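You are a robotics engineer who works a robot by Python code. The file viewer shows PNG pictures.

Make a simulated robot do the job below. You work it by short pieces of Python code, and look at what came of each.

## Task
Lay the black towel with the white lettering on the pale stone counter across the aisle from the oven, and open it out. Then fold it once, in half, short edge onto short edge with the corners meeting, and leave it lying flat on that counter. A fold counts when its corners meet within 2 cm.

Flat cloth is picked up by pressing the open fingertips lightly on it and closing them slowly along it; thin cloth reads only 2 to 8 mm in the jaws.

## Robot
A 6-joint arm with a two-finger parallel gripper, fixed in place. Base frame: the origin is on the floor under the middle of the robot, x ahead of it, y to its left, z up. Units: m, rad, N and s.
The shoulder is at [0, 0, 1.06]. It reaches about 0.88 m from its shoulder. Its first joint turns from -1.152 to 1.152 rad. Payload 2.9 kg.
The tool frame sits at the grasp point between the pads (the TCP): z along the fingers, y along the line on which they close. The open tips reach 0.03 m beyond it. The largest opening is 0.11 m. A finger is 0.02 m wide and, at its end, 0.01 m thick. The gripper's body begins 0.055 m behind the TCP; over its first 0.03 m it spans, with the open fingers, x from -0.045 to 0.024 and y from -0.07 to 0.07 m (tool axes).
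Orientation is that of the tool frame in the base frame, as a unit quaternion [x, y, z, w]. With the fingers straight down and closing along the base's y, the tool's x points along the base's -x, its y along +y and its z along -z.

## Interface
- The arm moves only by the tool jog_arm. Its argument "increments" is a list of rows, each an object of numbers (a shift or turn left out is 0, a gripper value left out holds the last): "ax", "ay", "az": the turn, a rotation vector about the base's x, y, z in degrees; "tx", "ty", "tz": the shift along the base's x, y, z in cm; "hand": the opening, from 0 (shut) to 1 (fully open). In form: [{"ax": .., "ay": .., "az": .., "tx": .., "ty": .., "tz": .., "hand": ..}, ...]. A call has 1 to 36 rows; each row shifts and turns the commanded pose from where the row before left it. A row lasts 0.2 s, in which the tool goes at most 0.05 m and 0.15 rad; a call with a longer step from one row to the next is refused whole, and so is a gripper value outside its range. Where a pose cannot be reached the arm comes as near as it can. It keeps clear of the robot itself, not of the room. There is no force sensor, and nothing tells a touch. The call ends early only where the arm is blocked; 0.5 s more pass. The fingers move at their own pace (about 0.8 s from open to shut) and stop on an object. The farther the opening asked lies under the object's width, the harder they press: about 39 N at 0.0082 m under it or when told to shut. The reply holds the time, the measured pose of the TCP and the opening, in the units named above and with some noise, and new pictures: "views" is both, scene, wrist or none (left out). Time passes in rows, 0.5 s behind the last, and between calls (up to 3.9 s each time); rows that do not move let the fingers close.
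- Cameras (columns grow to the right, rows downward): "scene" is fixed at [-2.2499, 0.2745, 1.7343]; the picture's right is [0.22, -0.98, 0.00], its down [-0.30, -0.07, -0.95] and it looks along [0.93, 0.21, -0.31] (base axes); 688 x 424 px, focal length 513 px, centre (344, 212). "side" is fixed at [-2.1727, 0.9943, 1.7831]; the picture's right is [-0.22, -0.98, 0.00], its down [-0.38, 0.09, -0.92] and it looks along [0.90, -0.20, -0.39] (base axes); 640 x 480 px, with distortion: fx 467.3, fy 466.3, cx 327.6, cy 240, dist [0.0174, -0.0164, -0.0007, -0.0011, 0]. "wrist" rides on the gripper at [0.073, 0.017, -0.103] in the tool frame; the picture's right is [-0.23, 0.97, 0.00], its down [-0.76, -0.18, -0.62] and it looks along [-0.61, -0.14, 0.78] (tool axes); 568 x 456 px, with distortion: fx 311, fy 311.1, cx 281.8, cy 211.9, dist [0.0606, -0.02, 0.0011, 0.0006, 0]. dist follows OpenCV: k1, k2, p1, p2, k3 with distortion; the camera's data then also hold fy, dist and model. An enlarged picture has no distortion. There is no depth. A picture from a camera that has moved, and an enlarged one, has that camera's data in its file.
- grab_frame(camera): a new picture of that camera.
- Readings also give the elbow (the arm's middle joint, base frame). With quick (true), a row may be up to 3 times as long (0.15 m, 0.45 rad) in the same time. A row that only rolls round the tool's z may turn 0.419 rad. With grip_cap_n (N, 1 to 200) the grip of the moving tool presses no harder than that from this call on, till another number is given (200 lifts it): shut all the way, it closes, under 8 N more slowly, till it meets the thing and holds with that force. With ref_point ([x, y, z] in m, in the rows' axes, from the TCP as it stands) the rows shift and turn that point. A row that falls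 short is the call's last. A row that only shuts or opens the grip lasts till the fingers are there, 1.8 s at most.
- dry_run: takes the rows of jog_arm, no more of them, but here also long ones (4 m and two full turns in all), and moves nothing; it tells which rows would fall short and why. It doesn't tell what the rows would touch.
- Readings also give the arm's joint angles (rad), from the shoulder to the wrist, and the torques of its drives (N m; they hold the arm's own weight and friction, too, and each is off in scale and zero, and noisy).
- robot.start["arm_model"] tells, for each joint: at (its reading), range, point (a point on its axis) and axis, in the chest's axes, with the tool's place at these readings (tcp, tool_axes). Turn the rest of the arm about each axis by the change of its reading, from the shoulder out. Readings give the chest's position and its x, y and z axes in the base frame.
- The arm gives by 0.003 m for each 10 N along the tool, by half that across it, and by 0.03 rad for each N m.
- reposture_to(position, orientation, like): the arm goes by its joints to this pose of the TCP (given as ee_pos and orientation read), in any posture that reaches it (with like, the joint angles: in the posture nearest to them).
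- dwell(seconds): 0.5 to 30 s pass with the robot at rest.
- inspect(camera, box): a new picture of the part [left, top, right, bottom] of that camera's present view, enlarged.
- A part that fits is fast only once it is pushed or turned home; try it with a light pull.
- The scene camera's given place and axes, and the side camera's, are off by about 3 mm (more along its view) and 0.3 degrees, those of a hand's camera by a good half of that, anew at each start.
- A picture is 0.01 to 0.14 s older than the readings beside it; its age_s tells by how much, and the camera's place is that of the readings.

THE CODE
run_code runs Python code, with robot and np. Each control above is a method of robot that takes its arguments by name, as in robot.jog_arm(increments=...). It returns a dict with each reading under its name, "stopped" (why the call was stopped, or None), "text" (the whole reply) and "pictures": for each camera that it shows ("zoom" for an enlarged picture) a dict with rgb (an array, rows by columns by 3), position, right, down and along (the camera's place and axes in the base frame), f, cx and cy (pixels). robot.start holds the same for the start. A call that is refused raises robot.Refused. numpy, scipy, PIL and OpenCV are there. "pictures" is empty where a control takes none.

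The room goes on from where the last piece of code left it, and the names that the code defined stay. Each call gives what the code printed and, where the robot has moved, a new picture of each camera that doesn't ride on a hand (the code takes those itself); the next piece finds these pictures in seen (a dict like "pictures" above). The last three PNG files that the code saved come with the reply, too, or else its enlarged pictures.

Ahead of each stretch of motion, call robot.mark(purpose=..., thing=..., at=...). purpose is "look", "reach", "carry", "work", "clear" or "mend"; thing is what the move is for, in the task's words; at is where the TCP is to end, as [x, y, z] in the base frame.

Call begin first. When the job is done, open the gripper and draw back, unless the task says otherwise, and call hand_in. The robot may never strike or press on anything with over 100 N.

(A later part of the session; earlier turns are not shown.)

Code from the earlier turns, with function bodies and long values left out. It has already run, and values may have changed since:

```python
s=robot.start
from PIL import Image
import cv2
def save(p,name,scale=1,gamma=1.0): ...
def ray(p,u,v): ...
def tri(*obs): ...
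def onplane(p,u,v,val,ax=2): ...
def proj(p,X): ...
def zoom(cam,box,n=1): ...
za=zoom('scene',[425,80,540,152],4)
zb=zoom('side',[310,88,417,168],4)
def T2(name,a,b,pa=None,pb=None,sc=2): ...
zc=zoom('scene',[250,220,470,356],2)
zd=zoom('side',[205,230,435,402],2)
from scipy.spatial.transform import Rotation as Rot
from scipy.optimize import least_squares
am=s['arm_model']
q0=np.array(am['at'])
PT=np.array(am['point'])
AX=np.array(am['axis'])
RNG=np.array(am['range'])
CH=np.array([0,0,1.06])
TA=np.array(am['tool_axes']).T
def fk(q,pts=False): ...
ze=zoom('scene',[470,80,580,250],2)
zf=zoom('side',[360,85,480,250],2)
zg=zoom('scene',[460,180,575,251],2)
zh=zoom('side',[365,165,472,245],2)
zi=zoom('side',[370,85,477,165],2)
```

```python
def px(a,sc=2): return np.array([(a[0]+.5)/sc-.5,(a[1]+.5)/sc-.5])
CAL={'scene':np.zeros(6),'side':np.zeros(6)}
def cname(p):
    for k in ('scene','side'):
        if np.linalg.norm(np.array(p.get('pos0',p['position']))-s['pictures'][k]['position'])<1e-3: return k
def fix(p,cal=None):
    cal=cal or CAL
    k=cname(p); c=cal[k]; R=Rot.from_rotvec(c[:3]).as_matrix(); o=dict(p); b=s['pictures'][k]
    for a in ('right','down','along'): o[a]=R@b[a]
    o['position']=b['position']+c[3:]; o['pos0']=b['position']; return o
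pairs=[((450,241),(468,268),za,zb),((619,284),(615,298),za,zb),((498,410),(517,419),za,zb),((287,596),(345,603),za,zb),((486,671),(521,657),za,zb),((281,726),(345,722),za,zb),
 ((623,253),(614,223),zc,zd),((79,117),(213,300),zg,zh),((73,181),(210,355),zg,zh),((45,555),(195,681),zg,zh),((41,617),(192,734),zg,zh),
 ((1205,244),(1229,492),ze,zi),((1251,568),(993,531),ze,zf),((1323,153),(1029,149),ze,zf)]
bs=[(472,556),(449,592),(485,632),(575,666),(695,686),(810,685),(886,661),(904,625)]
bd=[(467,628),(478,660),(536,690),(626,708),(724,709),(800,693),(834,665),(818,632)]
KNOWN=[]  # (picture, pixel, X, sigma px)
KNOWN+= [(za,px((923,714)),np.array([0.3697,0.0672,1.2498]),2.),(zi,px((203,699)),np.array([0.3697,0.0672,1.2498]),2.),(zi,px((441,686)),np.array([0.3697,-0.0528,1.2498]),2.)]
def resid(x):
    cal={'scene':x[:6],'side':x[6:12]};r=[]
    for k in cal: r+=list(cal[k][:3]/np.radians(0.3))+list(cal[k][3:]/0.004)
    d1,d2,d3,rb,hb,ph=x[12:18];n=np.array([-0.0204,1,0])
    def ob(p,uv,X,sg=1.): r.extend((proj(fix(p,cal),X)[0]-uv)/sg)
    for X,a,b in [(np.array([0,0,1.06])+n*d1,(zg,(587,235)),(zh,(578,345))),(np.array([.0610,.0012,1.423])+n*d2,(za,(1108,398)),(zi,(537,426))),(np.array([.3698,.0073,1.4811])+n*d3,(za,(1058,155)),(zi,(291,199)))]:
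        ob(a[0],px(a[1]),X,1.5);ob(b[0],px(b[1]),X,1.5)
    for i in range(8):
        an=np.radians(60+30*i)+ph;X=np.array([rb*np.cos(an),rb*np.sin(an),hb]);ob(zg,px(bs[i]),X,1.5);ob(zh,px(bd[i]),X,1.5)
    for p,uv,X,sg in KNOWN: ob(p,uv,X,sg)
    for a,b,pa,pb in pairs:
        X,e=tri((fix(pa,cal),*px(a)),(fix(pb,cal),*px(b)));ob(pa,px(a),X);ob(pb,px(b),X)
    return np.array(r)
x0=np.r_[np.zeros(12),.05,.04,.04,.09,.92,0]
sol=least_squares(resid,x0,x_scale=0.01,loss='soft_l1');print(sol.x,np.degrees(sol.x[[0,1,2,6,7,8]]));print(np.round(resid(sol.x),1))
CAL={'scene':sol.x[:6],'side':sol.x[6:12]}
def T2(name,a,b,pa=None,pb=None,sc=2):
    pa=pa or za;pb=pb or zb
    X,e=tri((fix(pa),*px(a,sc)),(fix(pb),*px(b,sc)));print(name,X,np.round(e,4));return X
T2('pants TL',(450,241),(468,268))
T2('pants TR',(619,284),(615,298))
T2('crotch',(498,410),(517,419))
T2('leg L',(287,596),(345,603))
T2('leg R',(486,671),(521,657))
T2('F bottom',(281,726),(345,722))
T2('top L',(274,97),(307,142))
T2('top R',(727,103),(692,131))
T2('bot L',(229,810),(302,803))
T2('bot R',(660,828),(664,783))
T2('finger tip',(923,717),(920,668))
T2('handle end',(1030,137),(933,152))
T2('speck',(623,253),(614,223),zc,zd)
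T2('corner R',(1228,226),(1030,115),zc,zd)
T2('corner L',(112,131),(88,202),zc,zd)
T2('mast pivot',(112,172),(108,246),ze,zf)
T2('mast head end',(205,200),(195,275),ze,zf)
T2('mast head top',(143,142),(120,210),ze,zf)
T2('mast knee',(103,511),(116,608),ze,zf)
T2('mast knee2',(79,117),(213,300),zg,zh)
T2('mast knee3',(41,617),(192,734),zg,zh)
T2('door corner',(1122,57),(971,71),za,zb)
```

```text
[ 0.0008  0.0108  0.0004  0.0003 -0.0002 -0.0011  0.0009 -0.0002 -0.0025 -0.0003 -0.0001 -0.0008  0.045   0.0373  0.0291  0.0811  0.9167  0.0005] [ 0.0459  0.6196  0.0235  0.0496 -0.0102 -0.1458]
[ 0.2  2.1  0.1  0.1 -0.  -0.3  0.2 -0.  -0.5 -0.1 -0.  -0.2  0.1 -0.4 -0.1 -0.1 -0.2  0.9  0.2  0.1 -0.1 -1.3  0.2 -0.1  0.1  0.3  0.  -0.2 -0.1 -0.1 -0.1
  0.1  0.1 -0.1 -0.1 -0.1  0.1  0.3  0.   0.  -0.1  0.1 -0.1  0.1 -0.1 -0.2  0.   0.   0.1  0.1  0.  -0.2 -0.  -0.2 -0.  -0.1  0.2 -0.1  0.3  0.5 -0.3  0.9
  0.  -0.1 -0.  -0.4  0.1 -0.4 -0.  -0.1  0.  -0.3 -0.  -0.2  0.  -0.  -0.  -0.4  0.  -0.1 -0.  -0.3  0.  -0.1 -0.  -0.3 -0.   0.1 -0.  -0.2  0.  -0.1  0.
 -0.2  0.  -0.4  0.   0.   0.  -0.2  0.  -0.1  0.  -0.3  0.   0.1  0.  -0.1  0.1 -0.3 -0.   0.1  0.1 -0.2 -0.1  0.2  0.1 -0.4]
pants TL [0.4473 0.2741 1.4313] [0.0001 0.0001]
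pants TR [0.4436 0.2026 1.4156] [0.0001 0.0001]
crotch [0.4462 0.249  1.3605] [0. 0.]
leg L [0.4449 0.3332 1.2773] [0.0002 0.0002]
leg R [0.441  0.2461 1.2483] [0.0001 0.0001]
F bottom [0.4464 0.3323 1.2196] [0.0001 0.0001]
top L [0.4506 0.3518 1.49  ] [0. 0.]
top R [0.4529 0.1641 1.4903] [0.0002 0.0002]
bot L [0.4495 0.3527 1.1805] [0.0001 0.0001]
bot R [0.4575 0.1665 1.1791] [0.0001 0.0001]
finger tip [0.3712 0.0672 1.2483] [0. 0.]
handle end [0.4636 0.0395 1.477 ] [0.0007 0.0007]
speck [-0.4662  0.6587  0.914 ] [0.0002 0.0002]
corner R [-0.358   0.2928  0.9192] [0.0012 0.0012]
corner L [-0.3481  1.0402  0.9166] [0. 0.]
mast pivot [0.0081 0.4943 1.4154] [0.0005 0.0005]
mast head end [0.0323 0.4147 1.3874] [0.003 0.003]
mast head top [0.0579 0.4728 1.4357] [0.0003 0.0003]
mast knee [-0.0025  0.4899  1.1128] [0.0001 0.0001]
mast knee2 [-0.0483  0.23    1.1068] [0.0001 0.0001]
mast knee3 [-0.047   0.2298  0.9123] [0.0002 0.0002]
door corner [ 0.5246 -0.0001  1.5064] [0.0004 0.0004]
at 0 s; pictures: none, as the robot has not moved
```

```python
ZC=0.914
for nm,p,pts in [('scene front',zc,[(200,131),(650,171),(1150,214)]),('side front',zd,[(150,192),(600,149),(950,114)]),('scene right',zc,[(1242,300),(1226,500),(1210,720)]),('side right',zd,[(1080,160),(1180,280),(1270,385)]),('side left',zd,[(78,260),(88,600),(97,940)]),('cord',zd,[(800,798),(560,822),(1150,945)])]:
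    print(nm,[np.round(onplane(fix(p),*px(a),ZC)[:2],4) for a in pts])
# speck matches for counter height
z1=zoom('scene',[300,245,415,316],4); z2=zoom('side',[260,255,367,335],4)
def enh(z):
    g=z['rgb'].mean(2).astype(np.float32); d=g-cv2.GaussianBlur(g,(0,0),6); return np.clip(160+d*8,0,255).astype(np.uint8)
Image.fromarray(cv2.resize(enh(z1),None,fx=2,fy=2,interpolation=cv2.INTER_CUBIC)).save('a.png');Image.fromarray(cv2.resize(enh(z2),None,fx=2,fy=2,interpolation=cv2.INTER_CUBIC)).save('b.png')
z3=zoom('side',[322,95,382,165],8)
im=np.clip(z3['rgb']*7,0,255); save(im,'c.png',2,0.8)
```

```text
scene front [array([-0.3293,  0.9838]), array([-0.3329,  0.6691]), array([-0.3343,  0.3422])]
side front [array([-0.3355,  0.9938]), array([-0.3359,  0.6436]), array([-0.3333,  0.3525])]
scene right [array([-0.4532,  0.2807]), array([-0.7075,  0.2809]), array([-0.9238,  0.2805])]
side right [array([-0.4402,  0.2809]), array([-0.6457,  0.2836]), array([-0.7976,  0.284 ])]
side left [array([-0.4386,  1.049 ]), array([-0.8731,  1.049 ]), array([-1.1584,  1.0495])]
cord [array([-1.1327,  0.6963]), array([-1.1237,  0.8195]), array([-1.2731,  0.5626])]
at 0 s; pictures: a.png, b.png, c.png
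```

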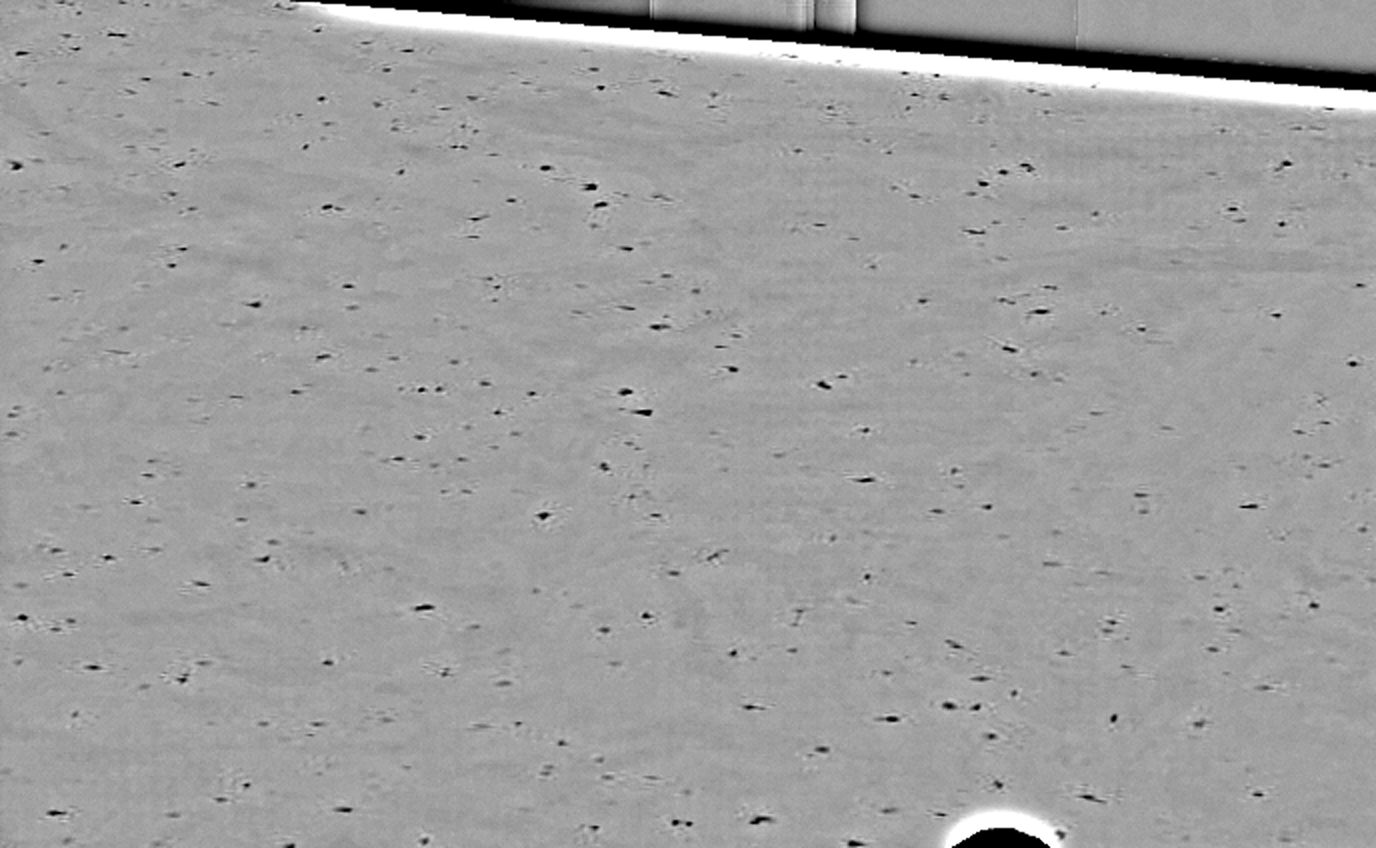

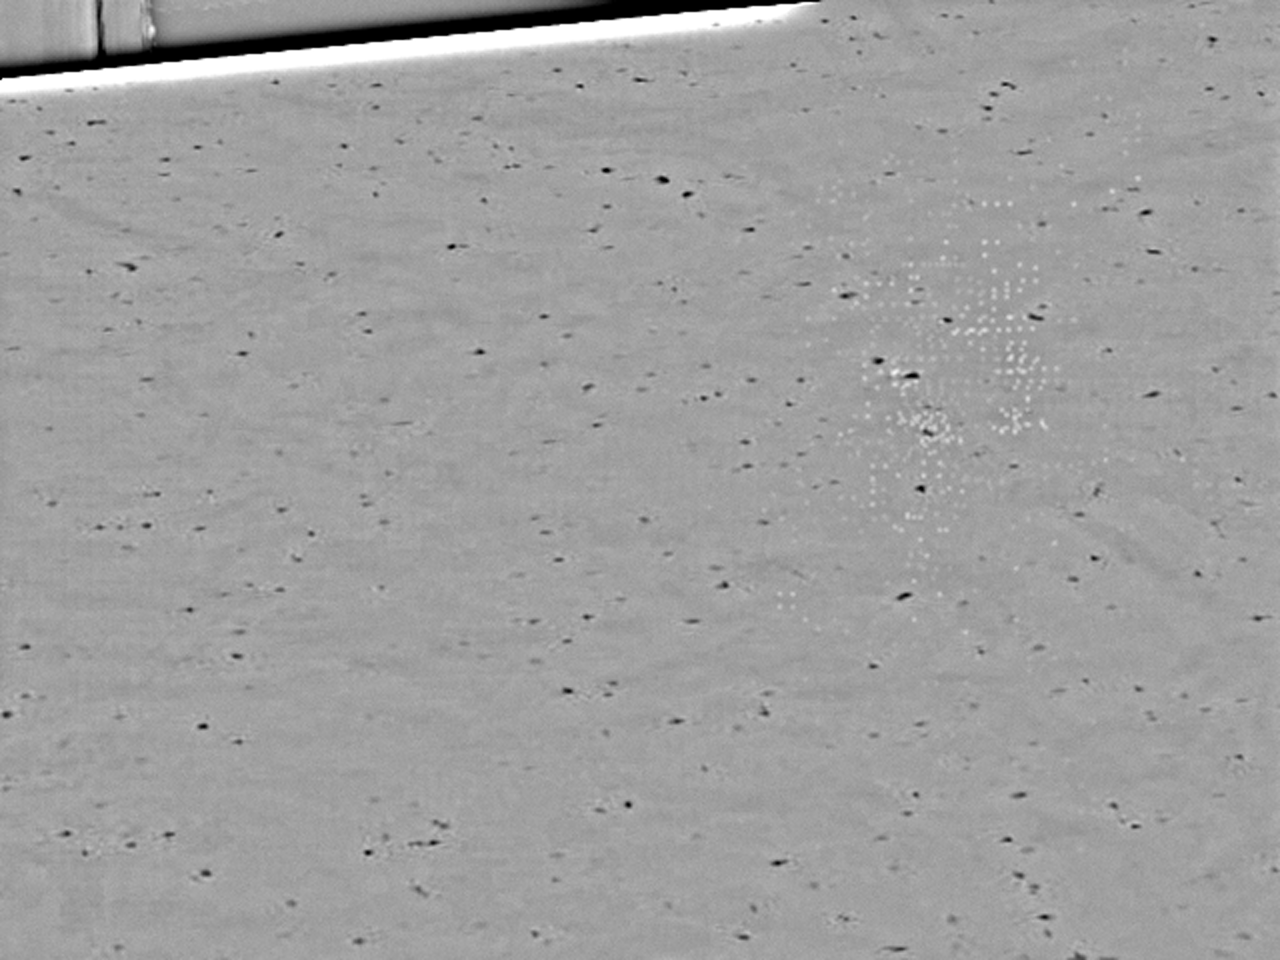

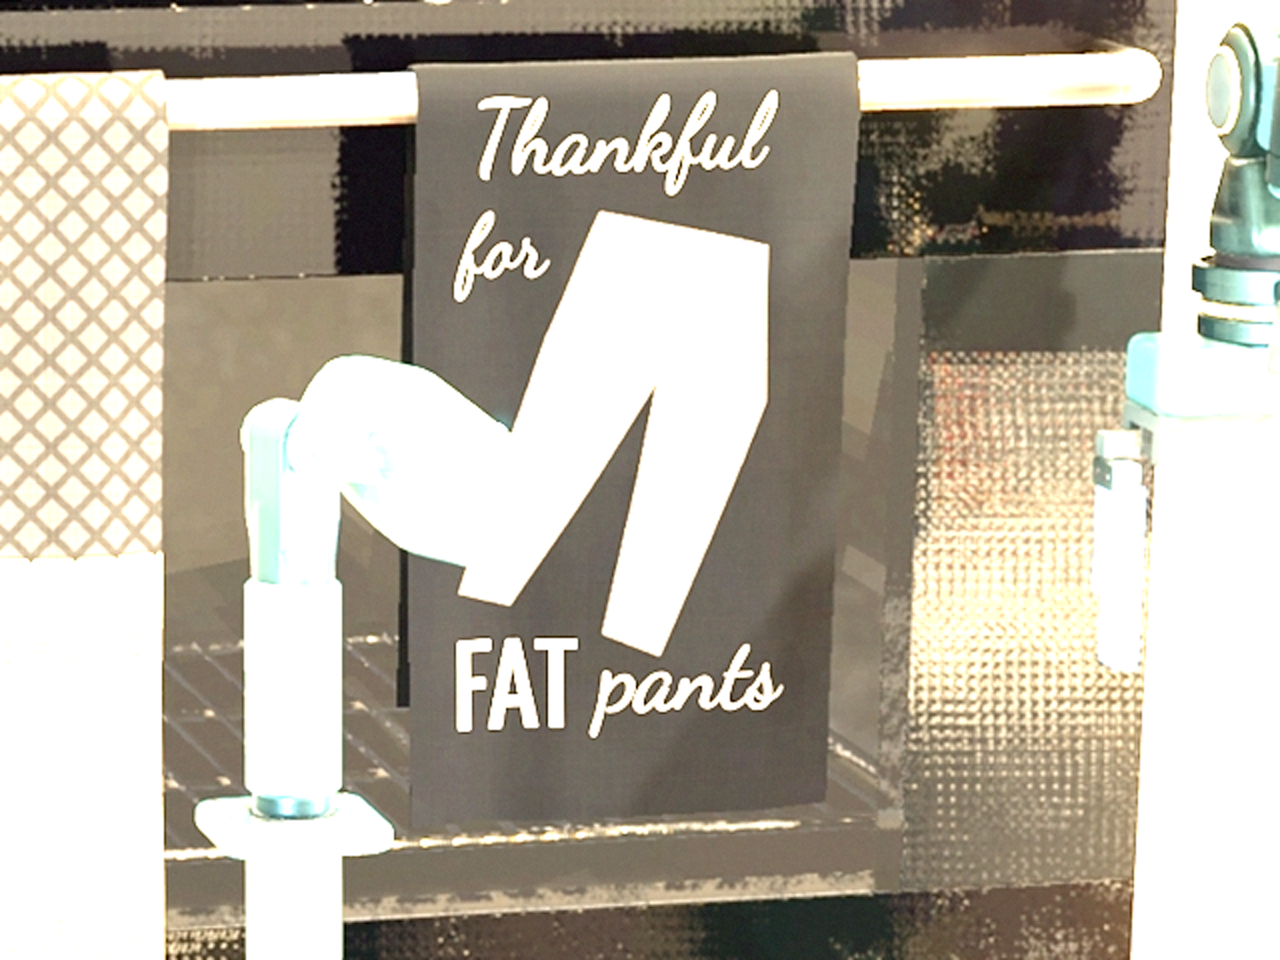

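```python
for a,b in [((590,186),(662,180)),((643,412),(911,375)),((327,207),(451,246)),((16,165),(130,267)),((1026,166),(1008,85)),((543,516),(921,488)),((424,607),(904,596)),((254,304),(479,351)),((1287,163),(1212,39))]:
    T2('speck',a,b,z1,z2)
print('back corner',onplane(fix(z3),*px((397,706)),0.3525,1),onplane(fix(z3),*px((397,706)),0.477,0))
print('front corner',onplane(fix(z3),*px((411,826)),0.3525,1))
def rows_between(p0,R0,p1,R1):
    rv=np.degrees(Rot.from_matrix(R1@R0.T).as_rotvec());d=(np.array(p1)-p0)*100
    return dict(ax=float(rv[0]),ay=float(rv[1]),az=float(rv[2]),tx=float(d[0]),ty=float(d[1]),tz=float(d[2]))
p0=np.array(s['ee_pos']);R0=Rot.from_quat(s['orientation']).as_matrix()
for q in [[0.75,-1.466,0,0.035,0,-1.71,0],[0.75,-1.44,0,0.06,0,-1.76,0]]:
  for sg in (1,):
    q=np.array(q);q[0]*=sg
    p,R=fk(q);print(q,p,R[:,2])
    for dz in (0,-0.01,-0.03):
        r=robot.dry_run(increments=[rows_between(p0,R0,p+[0,0,dz],R)]);print(dz,r['text'])
print(r.keys())
```

```text
speck [-0.468   0.6593  0.9143] [0.0004 0.0004]
speck [-0.6252  0.6091  0.9146] [0.0001 0.0001]
speck [-0.5013  0.7388  0.9142] [0.0001 0.0001]
speck [-0.4923  0.8463  0.9145] [0.0004 0.0004]
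speck [-0.422   0.5234  0.9145] [0.0002 0.0002]
speck [-0.6974  0.6236  0.9148] [0. 0.]
speck [-0.7589  0.644   0.9148] [0.0002 0.0002]
speck [-0.5781  0.7423  0.9149] [0.0002 0.0002]
speck [-0.3997  0.4405  0.9138] [0.0002 0.0002]
back corner [0.4746 0.3525 1.2252] [0.477  0.3519 1.2247]
front corner [0.4484 0.3525 1.1795]
[ 0.75  -1.466  0.     0.035  0.    -1.71   0.   ] [-0.4947  0.4609  0.9411] [-0.0004  0.0003 -1.    ]
0 would fall short: row 1 (row 1: joint 1 at its end (1 is at the shoulder); short by 0.682 m and 0.506 rad; no clear posture reaches the last pose from here)
-0.01 would fall short: row 1 (row 1: joint 1 at its end (1 is at the shoulder); short by 0.684 m and 0.506 rad; no clear posture reaches the last pose from here)
-0.03 would fall short: row 1 (row 1: joint 1 at its end (1 is at the shoulder); short by 0.689 m and 0.506 rad; no clear posture reaches the last pose from here)
[ 0.75 -1.44  0.    0.06  0.   -1.76  0.  ] [-0.4926  0.459   0.9665] [-0.0011  0.001  -1.    ]
0 would fall short: row 1 (row 1: joint 1 at its end (1 is at the shoulder); short by 0.671 m and 0.506 rad; another posture of the arm reaches the last pose)
-0.01 would fall short: row 1 (row 1: joint 1 at its end (1 is at the shoulder); short by 0.673 m and 0.506 rad; another posture of the arm reaches the last pose)
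-0.03 would fall short: row 1 (row 1: joint 1 at its end (1 is at the shoulder); short by 0.678 m and 0.506 rad; no clear posture reaches the last pose from here)
dict_keys(['stopped', 'text', 'would fall short', 'pictures'])
at 0 s; pictures: scene, side
```

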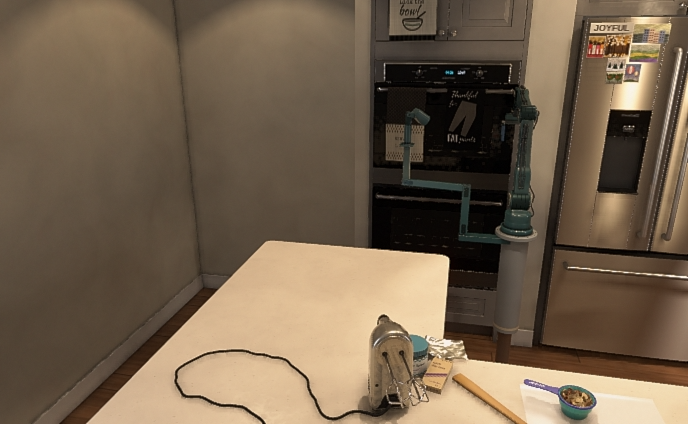

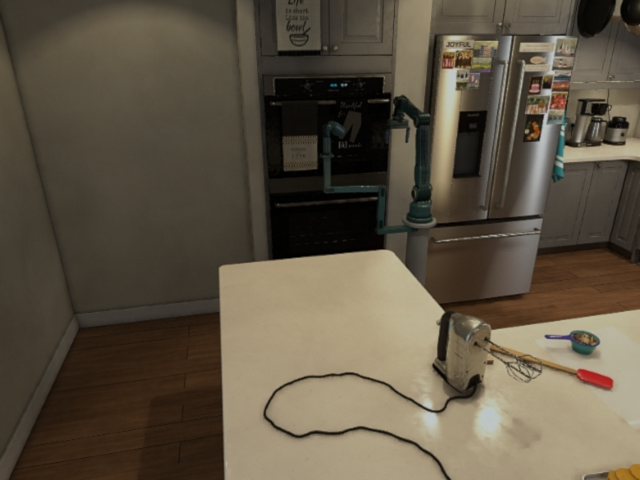

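```python
def qpath(qs,ns):
    out=[]
    for a,b,n in zip(qs[:-1],qs[1:],ns):
        for i in range(1,n+1): out.append(np.array(a)+(np.array(b)-np.array(a))*i/n)
    return out
def rows_from_poses(P,p0,R0):
    rows=[]
    for p,R in P:
        rows.append(rows_between(p0,R0,p,R));p0,R0=np.array(p),R
    return rows
qs=np.array(s['joint angles'])
for qe in ([0.75,-1.44,0,0.06,0,-1.76,0],[0.75,-1.46,0,0.04,0,-1.72,0]):
  for mid in ([0.3,-0.3,0,0.5,0,0,0],[0.3,-0.3,0,0.5,-1.2,0,0],[0.3,-0.3,0,0.5,1.2,0,0],[0.3,-0.9,0,1.2,0,0.3,0]):
    Q=qpath([qs,mid,qe],[16,20]);rows=rows_from_poses([fk(q) for q in Q],p0,R0)
    try: r=robot.dry_run(increments=rows);print(mid,r['text'])
    except robot.Refused as e: print('ref',e)
```

```text
[0.3, -0.3, 0, 0.5, 0, 0, 0] would fall short: row 14, 15, 16 (row 14: the arm is stretched; short by 0.041 m and 0.105 rad; another posture of the arm reaches the last pose)
[0.3, -0.3, 0, 0.5, -1.2, 0, 0] every row is in reach
[0.3, -0.3, 0, 0.5, 1.2, 0, 0] would fall short: row 14 (row 14: the arm can't take that pose from this posture; short by 0.023 m and 0.07 rad; another posture of the arm reaches the last pose)
[0.3, -0.9, 0, 1.2, 0, 0.3, 0] every row is in reach
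[0.3, -0.3, 0, 0.5, 0, 0, 0] would fall short: row 14, 15, 16 (row 14: the arm is stretched; short by 0.041 m and 0.105 rad; another posture of the arm reaches the last pose)
[0.3, -0.3, 0, 0.5, -1.2, 0, 0] every row is in reach
[0.3, -0.3, 0, 0.5, 1.2, 0, 0] would fall short: row 14 (row 14: the arm can't take that pose from this posture; short by 0.023 m and 0.07 rad; another posture of the arm reaches the last pose)
[0.3, -0.9, 0, 1.2, 0, 0.3, 0] every row is in reach
at 0 s; pictures: scene, side
```

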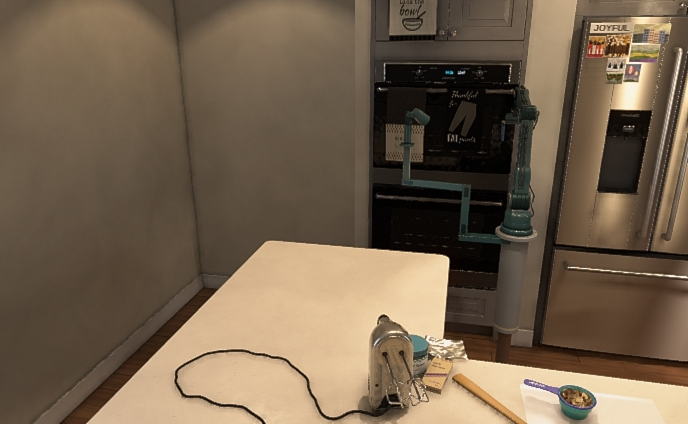

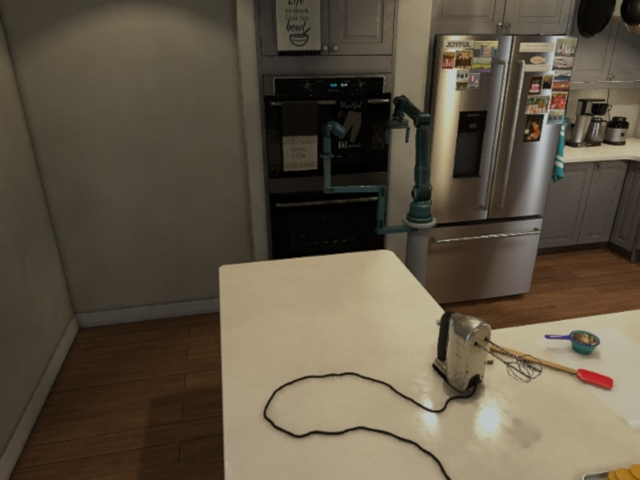

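```python
def dry_from_start(extra,qe,mid=[0.3,-0.9,0,1.2,0,0.3,0]):
    Q=qpath([qs,mid,qe],[10,14]);P=[fk(q) for q in Q]+extra
    try: return robot.dry_run(increments=rows_from_poses(P,p0,R0))['text']
    except robot.Refused as e: return 'ref '+str(e)
qe=np.array([0.75,-1.44,0,0.06,0,-1.76,0])
for q2,q4 in [(-1.466,0.035),(-1.48,0.035),(-1.5,0.035),(-1.466,0.0),(-1.5,0.0),(-1.55,0.0)]:
    q=np.array([0.75,q2,0,q4,0,-np.pi-q2-q4,0]);print(q2,q4,fk(q)[0],dry_from_start([fk(q)],qe))
for q1 in (0.3,0.9,1.0,1.05,1.1,1.117,1.15):
    q=np.array([q1,-1.46,0,0.04,0,-1.72,0]);print(q1,fk(q)[0],dry_from_start([fk(x) for x in qpath([qe,q],[4])],qe))
for q5 in (-1.4,-0.8,0.8,1.4):
    q=np.array([0.75,-1.466,0,0.035,q5,-1.62,0]);print(q5,fk(q)[0],fk(q)[1][:,2],dry_from_start([fk(x) for x in qpath([qe,q],[6])],qe))
```

```text
-1.466 0.035 [-0.4946  0.4608  0.9411] would fall short: row 25 (row 25: joint 2, 3 at its end (1 is at the shoulder); short by 0.005 m and 0.0 rad; no clear posture reaches the last pose from here)
-1.48 0.035 [-0.4954  0.4616  0.9316] would fall short: row 25 (row 25: joint 2, 3 at its end (1 is at the shoulder); short by 0.014 m and 0.0 rad; no clear posture reaches the last pose from here)
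-1.5 0.035 [-0.4964  0.4624  0.9181] would fall short: row 25 (row 25: joint 2, 3 at its end (1 is at the shoulder); short by 0.028 m and 0.0 rad; no clear posture reaches the last pose from here)
-1.466 0.0 [-0.4948  0.461   0.9301] would fall short: row 25 (row 25: joint 2, 3 at its end (1 is at the shoulder); short by 0.016 m and 0.0 rad; no clear posture reaches the last pose from here)
-1.5 0.0 [-0.4963  0.4624  0.9071] would fall short: row 25 (row 25: joint 2, 3 at its end (1 is at the shoulder); short by 0.039 m and 0.0 rad; no clear posture reaches the last pose from here)
-1.55 0.0 [-0.4975  0.4635  0.8731] would fall short: row 25 (row 25: joint 2, 3 at its end (1 is at the shoulder); short by 0.073 m and 0.0 rad; no clear posture reaches the last pose from here)
0.3 [-0.6455  0.1997  0.9467] every row is in reach
0.9 [-0.42    0.5293  0.9467] every row is in reach
1.0 [-0.3651  0.5686  0.9467] every row is in reach
1.05 [-0.3362  0.5862  0.9467] every row is in reach
1.1 [-0.3065  0.6022  0.9467] every row is in reach
1.117 [-0.2962  0.6074  0.9467] would fall short: row 28 (row 28: joint 1, 2, 3 at its end (1 is at the shoulder); short by 0.005 m and 0.0 rad; no clear posture reaches the last pose from here)
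1.15 [-0.276   0.6168  0.9467] would fall short: row 28 (row 28: joint 1, 2, 3 at its end (1 is at the shoulder); short by 0.027 m and 0.035 rad; no clear posture reaches the last pose from here)
-1.4 [-0.4432  0.4813  0.9361] [-0.1288  0.0537 -0.9902] would fall short: row 30 (row 30: joint 2, 3 at its end (1 is at the shoulder); short by 0.012 m and 0.175 rad; no clear posture reaches the last pose from here)
-0.8 [-0.4719  0.4894  0.9398] [-0.1011  0.0459 -0.9938] would fall short: row 30 (row 30: joint 2, 3 at its end (1 is at the shoulder); short by 0.01 m and 0.122 rad; no clear posture reaches the last pose from here)
0.8 [-0.5216  0.4362  0.9398] [-0.0529  0.0975 -0.9938] would fall short: row 30 (row 30: joint 2, 3 at its end (1 is at the shoulder); short by 0.009 m and 0.122 rad; no clear posture reaches the last pose from here)
1.4 [-0.5115  0.4081  0.9361] [-0.0626  0.1247 -0.9902] would fall short: row 30 (row 30: joint 2, 3 at its end (1 is at the shoulder); short by 0.012 m and 0.175 rad; no clear posture reaches the last pose from here)
at 0 s; pictures: scene, side
```

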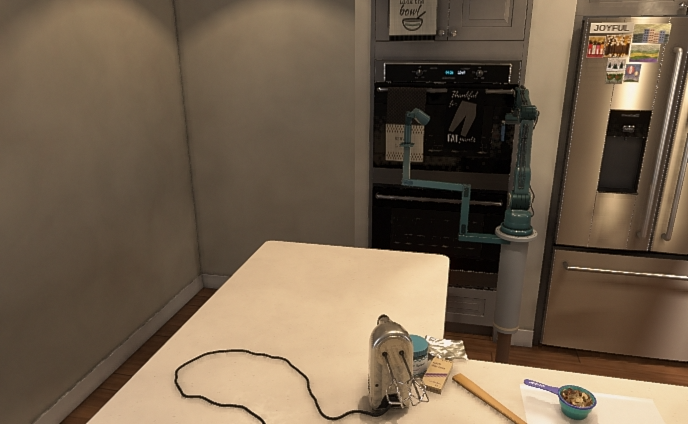

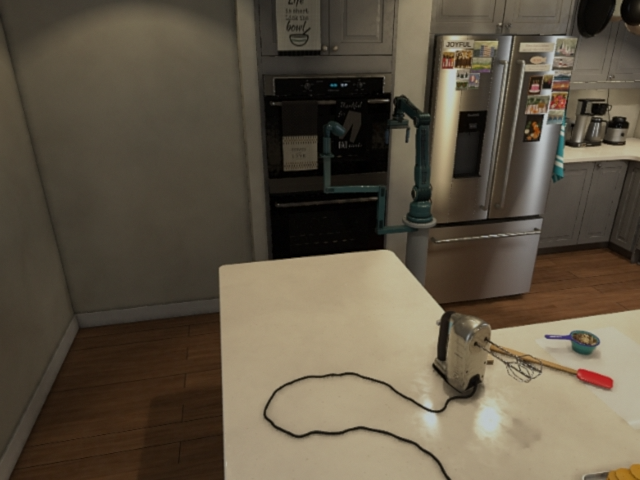

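```python
import time,os,shutil
print(os.cpu_count())
ZC=0.9145
AXn=np.array([a/np.linalg.norm(a) if np.linalg.norm(a)>0 else a for a in AX])
KK=[np.array([[0,-a[2],a[1]],[a[2],0,-a[0]],[-a[1],a[0],0]]) for a in AXn];KK2=[k@k for k in KK];I3=np.eye(3);TCP0=np.array(am['tcp'])
TA=Rot.from_matrix(TA).as_matrix()
def fk(q,pts=False):
    R=I3;t=np.zeros(3);P=[]
    for i in range(7):
        if pts: P.append(R@PT[i]+t+CH)
        if i==2: continue
        d=q[i]-q0[i];Ri=I3+np.sin(d)*KK[i]+(1-np.cos(d))*KK2[i]
        t=R@(PT[i]-Ri@PT[i])+t;R=R@Ri
    p=R@TCP0+t+CH
    return (p,R@TA,np.array(P)) if pts else (p,R@TA)
ACT=[0,1,3,4,5,6];LO=RNG[ACT,0]+0.006;HI=RNG[ACT,1]-0.006
def q7(x): q=np.zeros(7);q[ACT]=x;return q
def rlog(R): return Rot.from_matrix(R).as_rotvec()
def ik(p,R,qi,w=0.2):
    def f(x):
        pp,RR=fk(q7(x));return np.r_[pp-p,w*rlog(RR@R.T),1e-5*(x-qi[ACT])]
    so=least_squares(f,np.clip(np.array(qi)[ACT],LO+1e-6,HI-1e-6),bounds=(LO,HI))
    return q7(so.x),np.linalg.norm(so.fun[:3]),np.linalg.norm(so.fun[3:6])/w
def toolR(head,pitch,sg=1):
    # heading (deg), pitch up (deg); tool x horizontal: sg=+1 -> to the left of the heading
    h,t=np.radians(head),np.radians(pitch)
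    z=np.array([np.cos(h)*np.cos(t),np.sin(h)*np.cos(t),np.sin(t)]);x=sg*np.array([-np.sin(h),np.cos(h),0]);return np.stack([x,np.cross(z,x),z],1)
tipG=np.array([0.448,0.2595,1.2025])
for sg in (1,-1):
  for th in (35,45,50,55):
    R=toolR(0,th,sg);o=[]
    for back in (0,0.06):
        q,e1,e2=ik(tipG-(0.03+back)*R[:,2],R,np.array([-0.7,0.7,0,2,0.5,-1.5,0.]));o.append((np.round(q,2),round(e1,4),round(e2,3)))
    print(sg,th,o)
```

```text
2
1 35 [(array([-0.57,  0.58,  0.  ,  2.23, -0.94, -2.  ,  0.36]), np.float64(0.0142), np.float64(0.146)), (array([-0.61,  0.54,  0.  ,  2.4 , -0.83, -2.  ,  0.49]), np.float64(0.0276), np.float64(0.259))]
1 45 [(array([-0.56,  0.61,  0.  ,  2.19, -0.68, -2.  ,  0.58]), np.float64(0.0226), np.float64(0.203)), (array([-0.59,  0.59,  0.  ,  2.34, -0.61, -2.  ,  0.67]), np.float64(0.0378), np.float64(0.33))]
1 50 [(array([-0.55,  0.62,  0.  ,  2.16, -0.57, -2.  ,  0.67]), np.float64(0.0279), np.float64(0.238)), (array([-0.58,  0.62,  0.  ,  2.3 , -0.51, -2.  ,  0.73]), np.float64(0.0436), np.float64(0.368))]
1 55 [(array([-0.54,  0.64,  0.  ,  2.12, -0.47, -2.  ,  0.74]), np.float64(0.0337), np.float64(0.276)), (array([-0.57,  0.64,  0.  ,  2.25, -0.43, -2.  ,  0.79]), np.float64(0.0496), np.float64(0.408))]
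-1 35 [(array([-0.93,  0.48,  0.  ,  2.17,  1.46, -0.8 , -0.48]), np.float64(0.035), np.float64(0.355)), (array([-1.06,  0.44,  0.  ,  2.31,  1.46, -0.66, -0.43]), np.float64(0.0423), np.float64(0.473))]
-1 45 [(array([-0.56,  0.61,  0.  ,  2.19, -0.68, -2.  , -2.56]), np.float64(0.0226), np.float64(0.203)), (array([-0.59,  0.59,  0.  ,  2.34, -0.6 , -2.  , -2.48]), np.float64(0.0378), np.float64(0.329))]
-1 50 [(array([-0.55,  0.62,  0.  ,  2.16, -0.57, -2.  , -2.47]), np.float64(0.0279), np.float64(0.238)), (array([-0.58,  0.62,  0.  ,  2.3 , -0.51, -2.  , -2.41]), np.float64(0.0436), np.float64(0.368))]
-1 55 [(array([-0.54,  0.64,  0.  ,  2.12, -0.47, -2.  , -2.4 ]), np.float64(0.0337), np.float64(0.276)), (array([-0.57,  0.64,  0.  ,  2.25, -0.43, -2.  , -2.35]), np.float64(0.0496), np.float64(0.408))]
at 0 s; pictures: none, as the robot has not moved
```

```python
for hd in (0,10,15,20,25,30):
  for th in (20,30,35,40,45):
    R=toolR(hd,th,1);o=[]
    for back in (0,0.04):
        best=None
        for qi in ([-0.7,0.7,0,2,0.5,-1.5,1.5],[-0.57,0.58,0,2.2,-0.9,-1.9,0.4]):
            q,e1,e2=ik(tipG-(0.03+back)*R[:,2],R,np.array(qi))
            if best is None or e1+e2*.2<best[1]+best[2]*.2: best=(q,e1,e2)
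        q,e1,e2=best;o.append('%s %.4f %.3f'%(np.round(q,2),e1,e2))
    print(hd,th,*o)
```

```text
0 20 [-0.58  0.54  0.    2.27 -1.44 -2.   -0.07] 0.0092 0.118 [-0.62  0.49  0.    2.4  -1.31 -2.    0.07] 0.0145 0.166
0 30 [-0.58  0.57  0.    2.25 -1.1  -2.    0.23] 0.0114 0.127 [-0.6   0.53  0.    2.37 -0.99 -2.    0.34] 0.0190 0.194
0 35 [-0.57  0.58  0.    2.23 -0.94 -2.    0.36] 0.0142 0.146 [-0.59  0.55  0.    2.35 -0.86 -2.    0.46] 0.0229 0.221
0 40 [-0.56  0.59  0.    2.21 -0.8  -2.    0.48] 0.0180 0.172 [-0.59  0.57  0.    2.32 -0.73 -2.    0.56] 0.0275 0.252
0 45 [-0.56  0.61  0.    2.19 -0.68 -2.    0.58] 0.0226 0.203 [-0.58  0.59  0.    2.29 -0.62 -2.    0.64] 0.0327 0.287
10 20 [-0.57  0.52  0.    2.3  -1.41 -1.95  0.03] 0.0000 0.000 [-0.62  0.48  0.    2.44 -1.22 -2.    0.23] 0.0014 0.015
10 30 [-0.58  0.57  0.    2.28 -0.95 -2.    0.46] 0.0005 0.005 [-0.6   0.53  0.    2.41 -0.82 -2.    0.6 ] 0.0083 0.077
10 35 [-0.57  0.58  0.    2.26 -0.77 -2.    0.63] 0.0044 0.041 [-0.58  0.55  0.    2.39 -0.67 -2.    0.73] 0.0135 0.120
10 40 [-0.56  0.59  0.    2.24 -0.63 -2.    0.75] 0.0095 0.083 [-0.57  0.57  0.    2.36 -0.56 -2.    0.83] 0.0196 0.167
10 45 [-0.55  0.6   0.    2.21 -0.51 -2.    0.85] 0.0154 0.129 [-0.57  0.59  0.    2.32 -0.46 -2.    0.91] 0.0260 0.217
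15 20 [-0.52  0.5   0.    2.34 -1.34 -1.82  0.15] 0.0000 0.000 [-0.57  0.45  0.    2.48 -1.1  -1.9   0.39] 0.0000 0.000
15 30 [-0.55  0.54  0.    2.31 -0.8  -1.92  0.65] 0.0000 0.000 [-0.59  0.53  0.    2.43 -0.68 -2.    0.78] 0.0032 0.028
15 35 [-0.56  0.58  0.    2.28 -0.63 -2.    0.81] 0.0000 0.000 [-0.58  0.55  0.    2.41 -0.54 -2.    0.9 ] 0.0094 0.080
15 40 [-0.56  0.59  0.    2.26 -0.5  -2.    0.93] 0.0058 0.048 [-0.57  0.57  0.    2.37 -0.44 -2.    0.99] 0.0163 0.134
15 45 [-0.55  0.6   0.    2.23 -0.4  -2.    1.01] 0.0124 0.101 [-0.56  0.59  0.    2.34 -0.36 -2.    1.06] 0.0234 0.190
20 20 [-0.46  0.46  0.    2.37 -1.2  -1.69  0.33] 0.0000 0.000 [-0.51  0.41  0.    2.5  -0.9  -1.77  0.62] 0.0000 0.000
20 30 [-0.53  0.51  0.    2.33 -0.6  -1.85  0.9 ] 0.0000 0.000 [-0.57  0.52  0.    2.45 -0.49 -1.98  1.  ] 0.0000 0.000
20 35 [-0.54  0.56  0.    2.3  -0.45 -1.94  1.03] 0.0000 0.000 [-0.56  0.55  0.    2.42 -0.38 -2.    1.1 ] 0.0060 0.049
20 40 [-0.55  0.59  0.    2.27 -0.35 -2.    1.12] 0.0027 0.022 [-0.55  0.57  0.    2.38 -0.31 -2.    1.17] 0.0136 0.109
20 45 [-0.54  0.6   0.    2.24 -0.28 -2.    1.19] 0.0101 0.080 [-0.55  0.59  0.    2.35 -0.25 -2.    1.22] 0.0213 0.169
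25 20 [-0.43  0.4   0.    2.39 -0.89 -1.57  0.69] 0.0000 0.000 [-0.49  0.35  0.    2.52 -0.56 -1.66  1.  ] 0.0000 0.000
25 30 [-0.52  0.48  0.    2.35 -0.33 -1.79  1.21] 0.0000 0.000 [-0.54  0.5   0.    2.47 -0.26 -1.93  1.27] 0.0000 0.000
25 35 [-0.53  0.54  0.    2.32 -0.24 -1.91  1.29] 0.0000 0.000 [-0.54  0.55  0.    2.43 -0.2  -2.    1.33] 0.0037 0.030
25 40 [-0.54  0.59  0.    2.28 -0.18 -2.    1.34] 0.0007 0.005 [-0.54  0.57  0.    2.39 -0.16 -2.    1.37] 0.0119 0.094
25 45 [-0.53  0.6   0.    2.24 -0.14 -2.    1.37] 0.0085 0.066 [-0.54  0.58  0.    2.35 -0.13 -2.    1.39] 0.0200 0.157
30 20 [-0.52  0.33  0.    2.39 -0.02 -1.5   1.55] 0.0000 0.000 [-0.52  0.32  0.    2.52 -0.01 -1.62  1.56] 0.0000 0.000
30 30 [-0.52  0.47  0.    2.35 -0.01 -1.77  1.57] 0.0000 0.000 [-0.53  0.49  0.    2.47 -0.   -1.92  1.57] 0.0000 0.000
30 35 [-0.53  0.53  0.    2.32 -0.   -1.89  1.57] 0.0000 0.000 [-0.53  0.55  0.    2.43 -0.   -2.    1.57] 0.0029 0.023
30 40 [-0.53  0.59  0.    2.28 -0.   -2.    1.57] 0.0000 0.000 [-0.53  0.57  0.    2.4  -0.   -2.    1.57] 0.0113 0.088
30 45 [-0.53  0.6   0.    2.24 -0.   -2.    1.57] 0.0080 0.062 [-0.53  0.58  0.    2.35 -0.   -2.    1.57] 0.0196 0.153
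at 0 s; pictures: none, as the robot has not moved
```

```python
def fkN(X):
    # X: N x 6 -> tcp, R, joint points
    N=len(X);R=np.tile(I3,(N,1,1));t=np.zeros((N,3));P=[]
    for j,i in enumerate(ACT):
        P.append(R@PT[i]+t+CH)
        d=(X[:,j]-q0[i])[:,None,None];Ri=I3+np.sin(d)*KK[i]+(1-np.cos(d))*KK2[i]
        t=np.einsum('nij,nj->ni',R,PT[i]-Ri@PT[i])+t;R=R@Ri
    return R@TCP0+t+CH,R@TA,np.stack(P,1)
HAND=np.array([[0,.065,.03],[0,-.065,.03],[.024,.075,-.055],[.024,-.075,-.055],[-.045,.075,-.055],[-.045,-.075,-.055],[.095,.017,-.095],[-.045,.075,-.11],[-.045,-.075,-.11],[.024,.075,-.11],[.024,-.075,-.11]])
def handpts(p,R,H=HAND): return p[:,None]+np.einsum('nij,kj->nki',R,H)
def plan(Xi,cost,fix_end=True,wj=1.,wp=15.,wr=3.,wv=0.1,margin=0.004,nfev=60):
    Xi=np.array(Xi);a=Xi[0];b=Xi[-1];n=len(Xi)-(2 if fix_end else 1)
    def full(x): return np.vstack([a,x.reshape(n,6),b]) if fix_end else np.vstack([a,x.reshape(n,6)])
    def f(x):
        X=full(x);p,R,P=fkN(X)
        pad=lambda A: np.concatenate([A[:1],A,A[-1:]])
        return np.concatenate([wj*np.diff(pad(X),2,0).ravel(),wv*np.diff(X,1,0).ravel(),wp*np.diff(pad(p),2,0).ravel(),wr*np.diff(pad(R),2,0).ravel()/1.4,np.ravel(cost(X,p,R,P))])
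    lo=np.tile(LO+margin,n);hi=np.tile(HI-margin,n)
    so=least_squares(f,np.clip(Xi[1:1+n].ravel(),lo+1e-6,hi-1e-6),bounds=(lo,hi),max_nfev=nfev)
    return full(so.x)
def steps(p,R):
    return np.linalg.norm(np.diff(p,axis=0),axis=1),np.linalg.norm(Rot.from_matrix(R[1:]@R[:-1].transpose(0,2,1)).as_rotvec(),axis=1)
def show(X):
    p,R,P=fkN(X);dp,dr=steps(p,R);dp=np.r_[0,dp];dr=np.r_[0,dr]
    for i in range(len(X)):
        z=R[i][:,2];print('%2d'%i,np.round(X[i],2),np.round(p[i],3),'hd %.0f pitch %.0f xtilt %.0f'%(np.degrees(np.arctan2(z[1],z[0])),np.degrees(np.arcsin(z[2])),np.degrees(np.arcsin(R[i][2,0]))),'step %.3f %.3f'%(dp[i],dr[i]),'maxx %.3f'%handpts(p[i:i+1],R[i:i+1])[0,:,0].max())
Rg=toolR(10,28,1)
tipG=np.array([0.458,0.2612,1.2035])
qg,e1,e2=ik(tipG-0.03*Rg[:,2],Rg,np.array([-0.57,0.58,0,2.2,-0.9,-1.9,0.4]));print(qg,e1,e2)
Rp=toolR(11,25,1);pp=tipG-0.03*Rg[:,2]+np.array([-0.05,-0.008,-0.008])
qp,e1,e2=ik(pp,Rp,qg);print(qp,e1,e2)
def c1(X,p,R,P):
    dp,dr=steps(p,R)
    return np.r_[100*np.maximum(handpts(p,R)[:,:,0]-0.425,0).ravel(),200*np.maximum(dp-0.045,0),60*np.maximum(dr-0.14,0),3*dp,1.0*dr]
u=np.linspace(0,1,23)[:,None];u=3*u**2-2*u**3
X1=plan(qs[ACT]+(qp[ACT]-qs[ACT])*u,c1);show(X1)
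p,R,_=fkN(X1);rows1=rows_from_poses(list(zip(p[1:],R[1:])),p0,R0)
print(robot.dry_run(increments=rows1)['text'])
```

```text
[-0.5655  0.5686  0.      2.2545 -1.0563 -1.9676  0.3587] 2.583727759436214e-10 3.503522415734828e-09
[-0.6161  0.4868  0.      2.4357 -1.0124 -2.0011  0.4193] 0.0024824252483289203 0.02494662383358649
 0 [-0.02  0.09  1.39  0.    1.66  0.02] [0.37  0.008 1.28 ] hd 3 pitch -90 xtilt -0 step 0.000 0.000 maxx 0.415
 1 [-0.04  0.08  1.41 -0.02  1.62  0.07] [0.372 0.018 1.277] hd 0 pitch -88 xtilt -2 step 0.010 0.028 maxx 0.416
 2 [-0.08  0.06  1.45 -0.07  1.55  0.15] [0.376 0.035 1.27 ] hd 6 pitch -86 xtilt -4 step 0.018 0.047 maxx 0.417
 3 [-0.12  0.04  1.51 -0.12  1.46  0.26] [0.38  0.057 1.262] hd 13 pitch -82 xtilt -8 step 0.024 0.062 maxx 0.418
 4 [-0.16  0.03  1.56 -0.19  1.34  0.37] [0.384 0.084 1.253] hd 21 pitch -78 xtilt -11 step 0.028 0.077 maxx 0.418
 5 [-0.2   0.02  1.62 -0.26  1.21  0.48] [0.388 0.112 1.243] hd 29 pitch -73 xtilt -14 step 0.031 0.093 maxx 0.419
 6 [-0.23  0.01  1.68 -0.32  1.07  0.58] [0.392 0.142 1.233] hd 37 pitch -68 xtilt -17 step 0.032 0.108 maxx 0.419
 7 [-0.25  0.01  1.75 -0.38  0.9   0.65] [0.396 0.172 1.223] hd 43 pitch -61 xtilt -20 step 0.031 0.120 maxx 0.420
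 8 [-0.27  0.01  1.81 -0.42  0.72  0.71] [0.399 0.2   1.213] hd 47 pitch -54 xtilt -22 step 0.030 0.129 maxx 0.421
 9 [-0.29  0.02  1.89 -0.46  0.53  0.74] [0.401 0.227 1.205] hd 51 pitch -47 xtilt -23 step 0.028 0.135 maxx 0.423
10 [-0.3   0.04  1.96 -0.5   0.33  0.76] [0.402 0.251 1.197] hd 53 pitch -40 xtilt -24 step 0.025 0.139 maxx 0.423
11 [-0.31  0.06  2.04 -0.54  0.12  0.77] [0.401 0.271 1.191] hd 55 pitch -32 xtilt -24 step 0.021 0.140 maxx 0.424
12 [-0.33  0.09  2.11 -0.58 -0.1   0.76] [0.399 0.288 1.186] hd 56 pitch -24 xtilt -24 step 0.017 0.140 maxx 0.425
13 [-0.35  0.13  2.18 -0.62 -0.32  0.73] [0.397 0.3   1.182] hd 55 pitch -17 xtilt -23 step 0.013 0.139 maxx 0.425
14 [-0.37  0.17  2.25 -0.67 -0.55  0.7 ] [0.394 0.307 1.179] hd 54 pitch -9 xtilt -22 step 0.008 0.138 maxx 0.425
15 [-0.39  0.22  2.31 -0.73 -0.77  0.65] [0.391 0.31  1.177] hd 51 pitch -2 xtilt -20 step 0.004 0.137 maxx 0.425
16 [-0.43  0.27  2.36 -0.79 -1.    0.59] [0.387 0.308 1.177] hd 47 pitch 4 xtilt -17 step 0.004 0.137 maxx 0.425
17 [-0.46  0.32  2.41 -0.85 -1.22  0.54] [0.383 0.301 1.178] hd 42 pitch 10 xtilt -15 step 0.007 0.137 maxx 0.425
18 [-0.51  0.36  2.45 -0.9  -1.43  0.49] [0.379 0.291 1.179] hd 36 pitch 14 xtilt -11 step 0.011 0.135 maxx 0.423
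19 [-0.56  0.39  2.47 -0.95 -1.63  0.46] [0.375 0.279 1.181] hd 29 pitch 18 xtilt -8 step 0.013 0.131 maxx 0.422
20 [-0.59  0.43  2.48 -0.98 -1.8   0.44] [0.372 0.266 1.182] hd 22 pitch 21 xtilt -5 step 0.013 0.121 maxx 0.422
21 [-0.62  0.46  2.47 -1.   -1.93  0.43] [0.374 0.255 1.183] hd 16 pitch 23 xtilt -2 step 0.012 0.103 maxx 0.426
22 [-0.62  0.49  2.44 -1.01 -2.    0.42] [0.384 0.248 1.183] hd 12 pitch 24 xtilt -1 step 0.012 0.071 maxx 0.437
every row is in reach
at 0 s; pictures: scene, side
```

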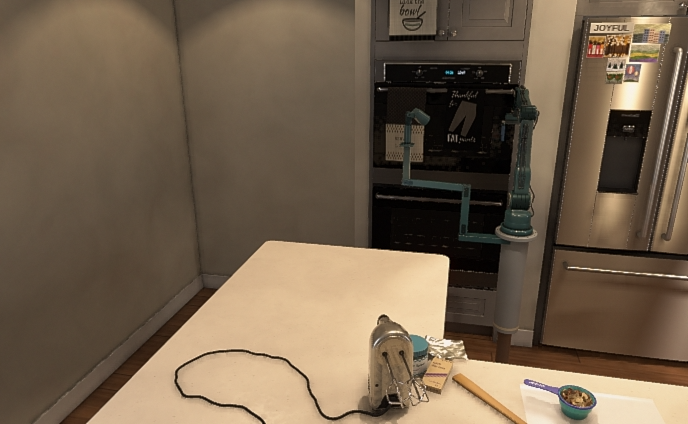

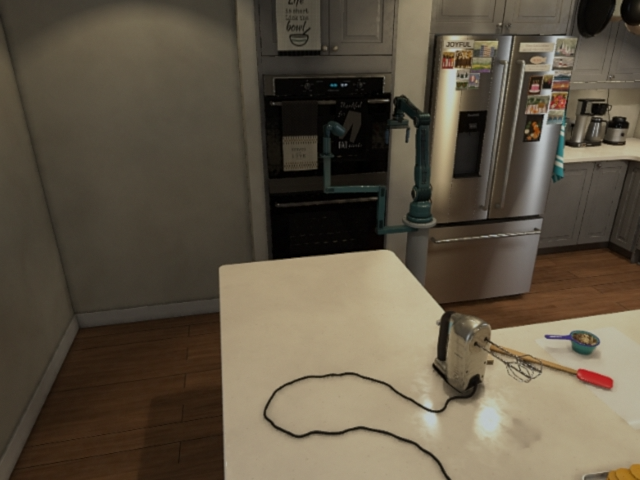

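```python
Rp=toolR(13,22,1);pp=tipG-0.03*Rg[:,2]+np.array([-0.052,-0.011,-0.010])
qp,e1,e2=ik(pp,Rp,qg);print(qp,e1,e2)
def c1(X,p,R,P):
    dp,dr=steps(p,R)
    return np.r_[100*np.maximum(handpts(p,R)[:-1,:,0]-0.424,0).ravel(),200*np.maximum(dp-0.045,0),60*np.maximum(dr-0.14,0),3*dp,3.0*dr,20*np.maximum(p[:,1]-pp[1],0),np.diff(X,1,0).ravel()*0.3]
u=np.linspace(0,1,22)[:,None];u=3*u**2-2*u**3
X1=plan(qs[ACT]+(qp[ACT]-qs[ACT])*u,c1);show(X1)
p,R,_=fkN(X1);rows1=rows_from_poses(list(zip(p[1:],R[1:])),p0,R0)
print(robot.dry_run(increments=rows1)['text'])
```

```text
[-0.6105  0.4733  0.      2.4621 -1.0684 -1.9778  0.3892] 1.0126571941648977e-10 2.8501340921995604e-10
 0 [-0.02  0.09  1.39  0.    1.66  0.02] [0.37  0.008 1.28 ] hd 3 pitch -90 xtilt -0 step 0.000 0.000 maxx 0.415
 1 [-0.02  0.06  1.44 -0.08  1.58  0.12] [0.372 0.013 1.274] hd 0 pitch -87 xtilt -3 step 0.008 0.057 maxx 0.415
 2 [-0.02  0.03  1.52 -0.19  1.47  0.27] [0.374 0.023 1.264] hd 10 pitch -83 xtilt -7 step 0.014 0.080 maxx 0.415
 3 [-0.01 -0.01  1.6  -0.31  1.34  0.41] [0.376 0.035 1.252] hd 20 pitch -78 xtilt -11 step 0.017 0.096 maxx 0.415
 4 [ 0.01 -0.04  1.69 -0.41  1.2   0.51] [0.378 0.049 1.241] hd 28 pitch -73 xtilt -14 step 0.018 0.109 maxx 0.414
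 5 [ 0.03 -0.06  1.77 -0.47  1.04  0.58] [0.381 0.063 1.23 ] hd 34 pitch -67 xtilt -17 step 0.019 0.116 maxx 0.413
 6 [ 0.03 -0.08  1.86 -0.51  0.88  0.63] [0.384 0.079 1.22 ] hd 37 pitch -60 xtilt -19 step 0.019 0.119 maxx 0.412
 7 [ 0.03 -0.1   1.95 -0.53  0.72  0.67] [0.386 0.095 1.21 ] hd 39 pitch -54 xtilt -21 step 0.019 0.120 maxx 0.409
 8 [ 0.03 -0.11  2.04 -0.55  0.54  0.69] [0.389 0.11  1.2  ] hd 40 pitch -48 xtilt -22 step 0.019 0.121 maxx 0.411
 9 [ 0.01 -0.11  2.12 -0.55  0.36  0.71] [0.391 0.126 1.192] hd 40 pitch -41 xtilt -23 step 0.018 0.121 maxx 0.414
10 [-0.01 -0.1   2.21 -0.56  0.17  0.72] [0.392 0.142 1.184] hd 40 pitch -35 xtilt -24 step 0.018 0.121 maxx 0.415
11 [-0.04 -0.08  2.29 -0.57 -0.03  0.73] [0.393 0.157 1.177] hd 40 pitch -28 xtilt -24 step 0.017 0.121 maxx 0.416
12 [-0.08 -0.05  2.36 -0.58 -0.24  0.73] [0.394 0.172 1.171] hd 39 pitch -22 xtilt -23 step 0.016 0.121 maxx 0.416
13 [-0.12 -0.01  2.43 -0.6  -0.46  0.72] [0.393 0.185 1.166] hd 39 pitch -15 xtilt -22 step 0.015 0.121 maxx 0.419
14 [-0.18  0.05  2.48 -0.63 -0.68  0.71] [0.392 0.199 1.162] hd 38 pitch -9 xtilt -20 step 0.014 0.120 maxx 0.421
15 [-0.23  0.12  2.52 -0.67 -0.9   0.68] [0.39  0.211 1.161] hd 36 pitch -3 xtilt -18 step 0.013 0.119 maxx 0.423
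16 [-0.3   0.2   2.55 -0.74 -1.13  0.63] [0.387 0.222 1.161] hd 34 pitch 3 xtilt -15 step 0.012 0.118 maxx 0.424
17 [-0.37  0.28  2.56 -0.81 -1.34  0.58] [0.384 0.232 1.163] hd 31 pitch 8 xtilt -12 step 0.010 0.116 maxx 0.424
18 [-0.45  0.34  2.56 -0.9  -1.55  0.51] [0.379 0.238 1.167] hd 27 pitch 13 xtilt -9 step 0.008 0.116 maxx 0.423
19 [-0.52  0.4   2.54 -0.98 -1.73  0.45] [0.376 0.242 1.171] hd 22 pitch 17 xtilt -6 step 0.007 0.113 maxx 0.422
20 [-0.58  0.44  2.5  -1.04 -1.88  0.41] [0.375 0.245 1.176] hd 17 pitch 20 xtilt -2 step 0.005 0.103 maxx 0.424
21 [-0.61  0.47  2.46 -1.07 -1.98  0.39] [0.38  0.246 1.179] hd 13 pitch 22 xtilt 0 step 0.006 0.076 maxx 0.431
every row is in reach
at 0 s; pictures: scene, side
```

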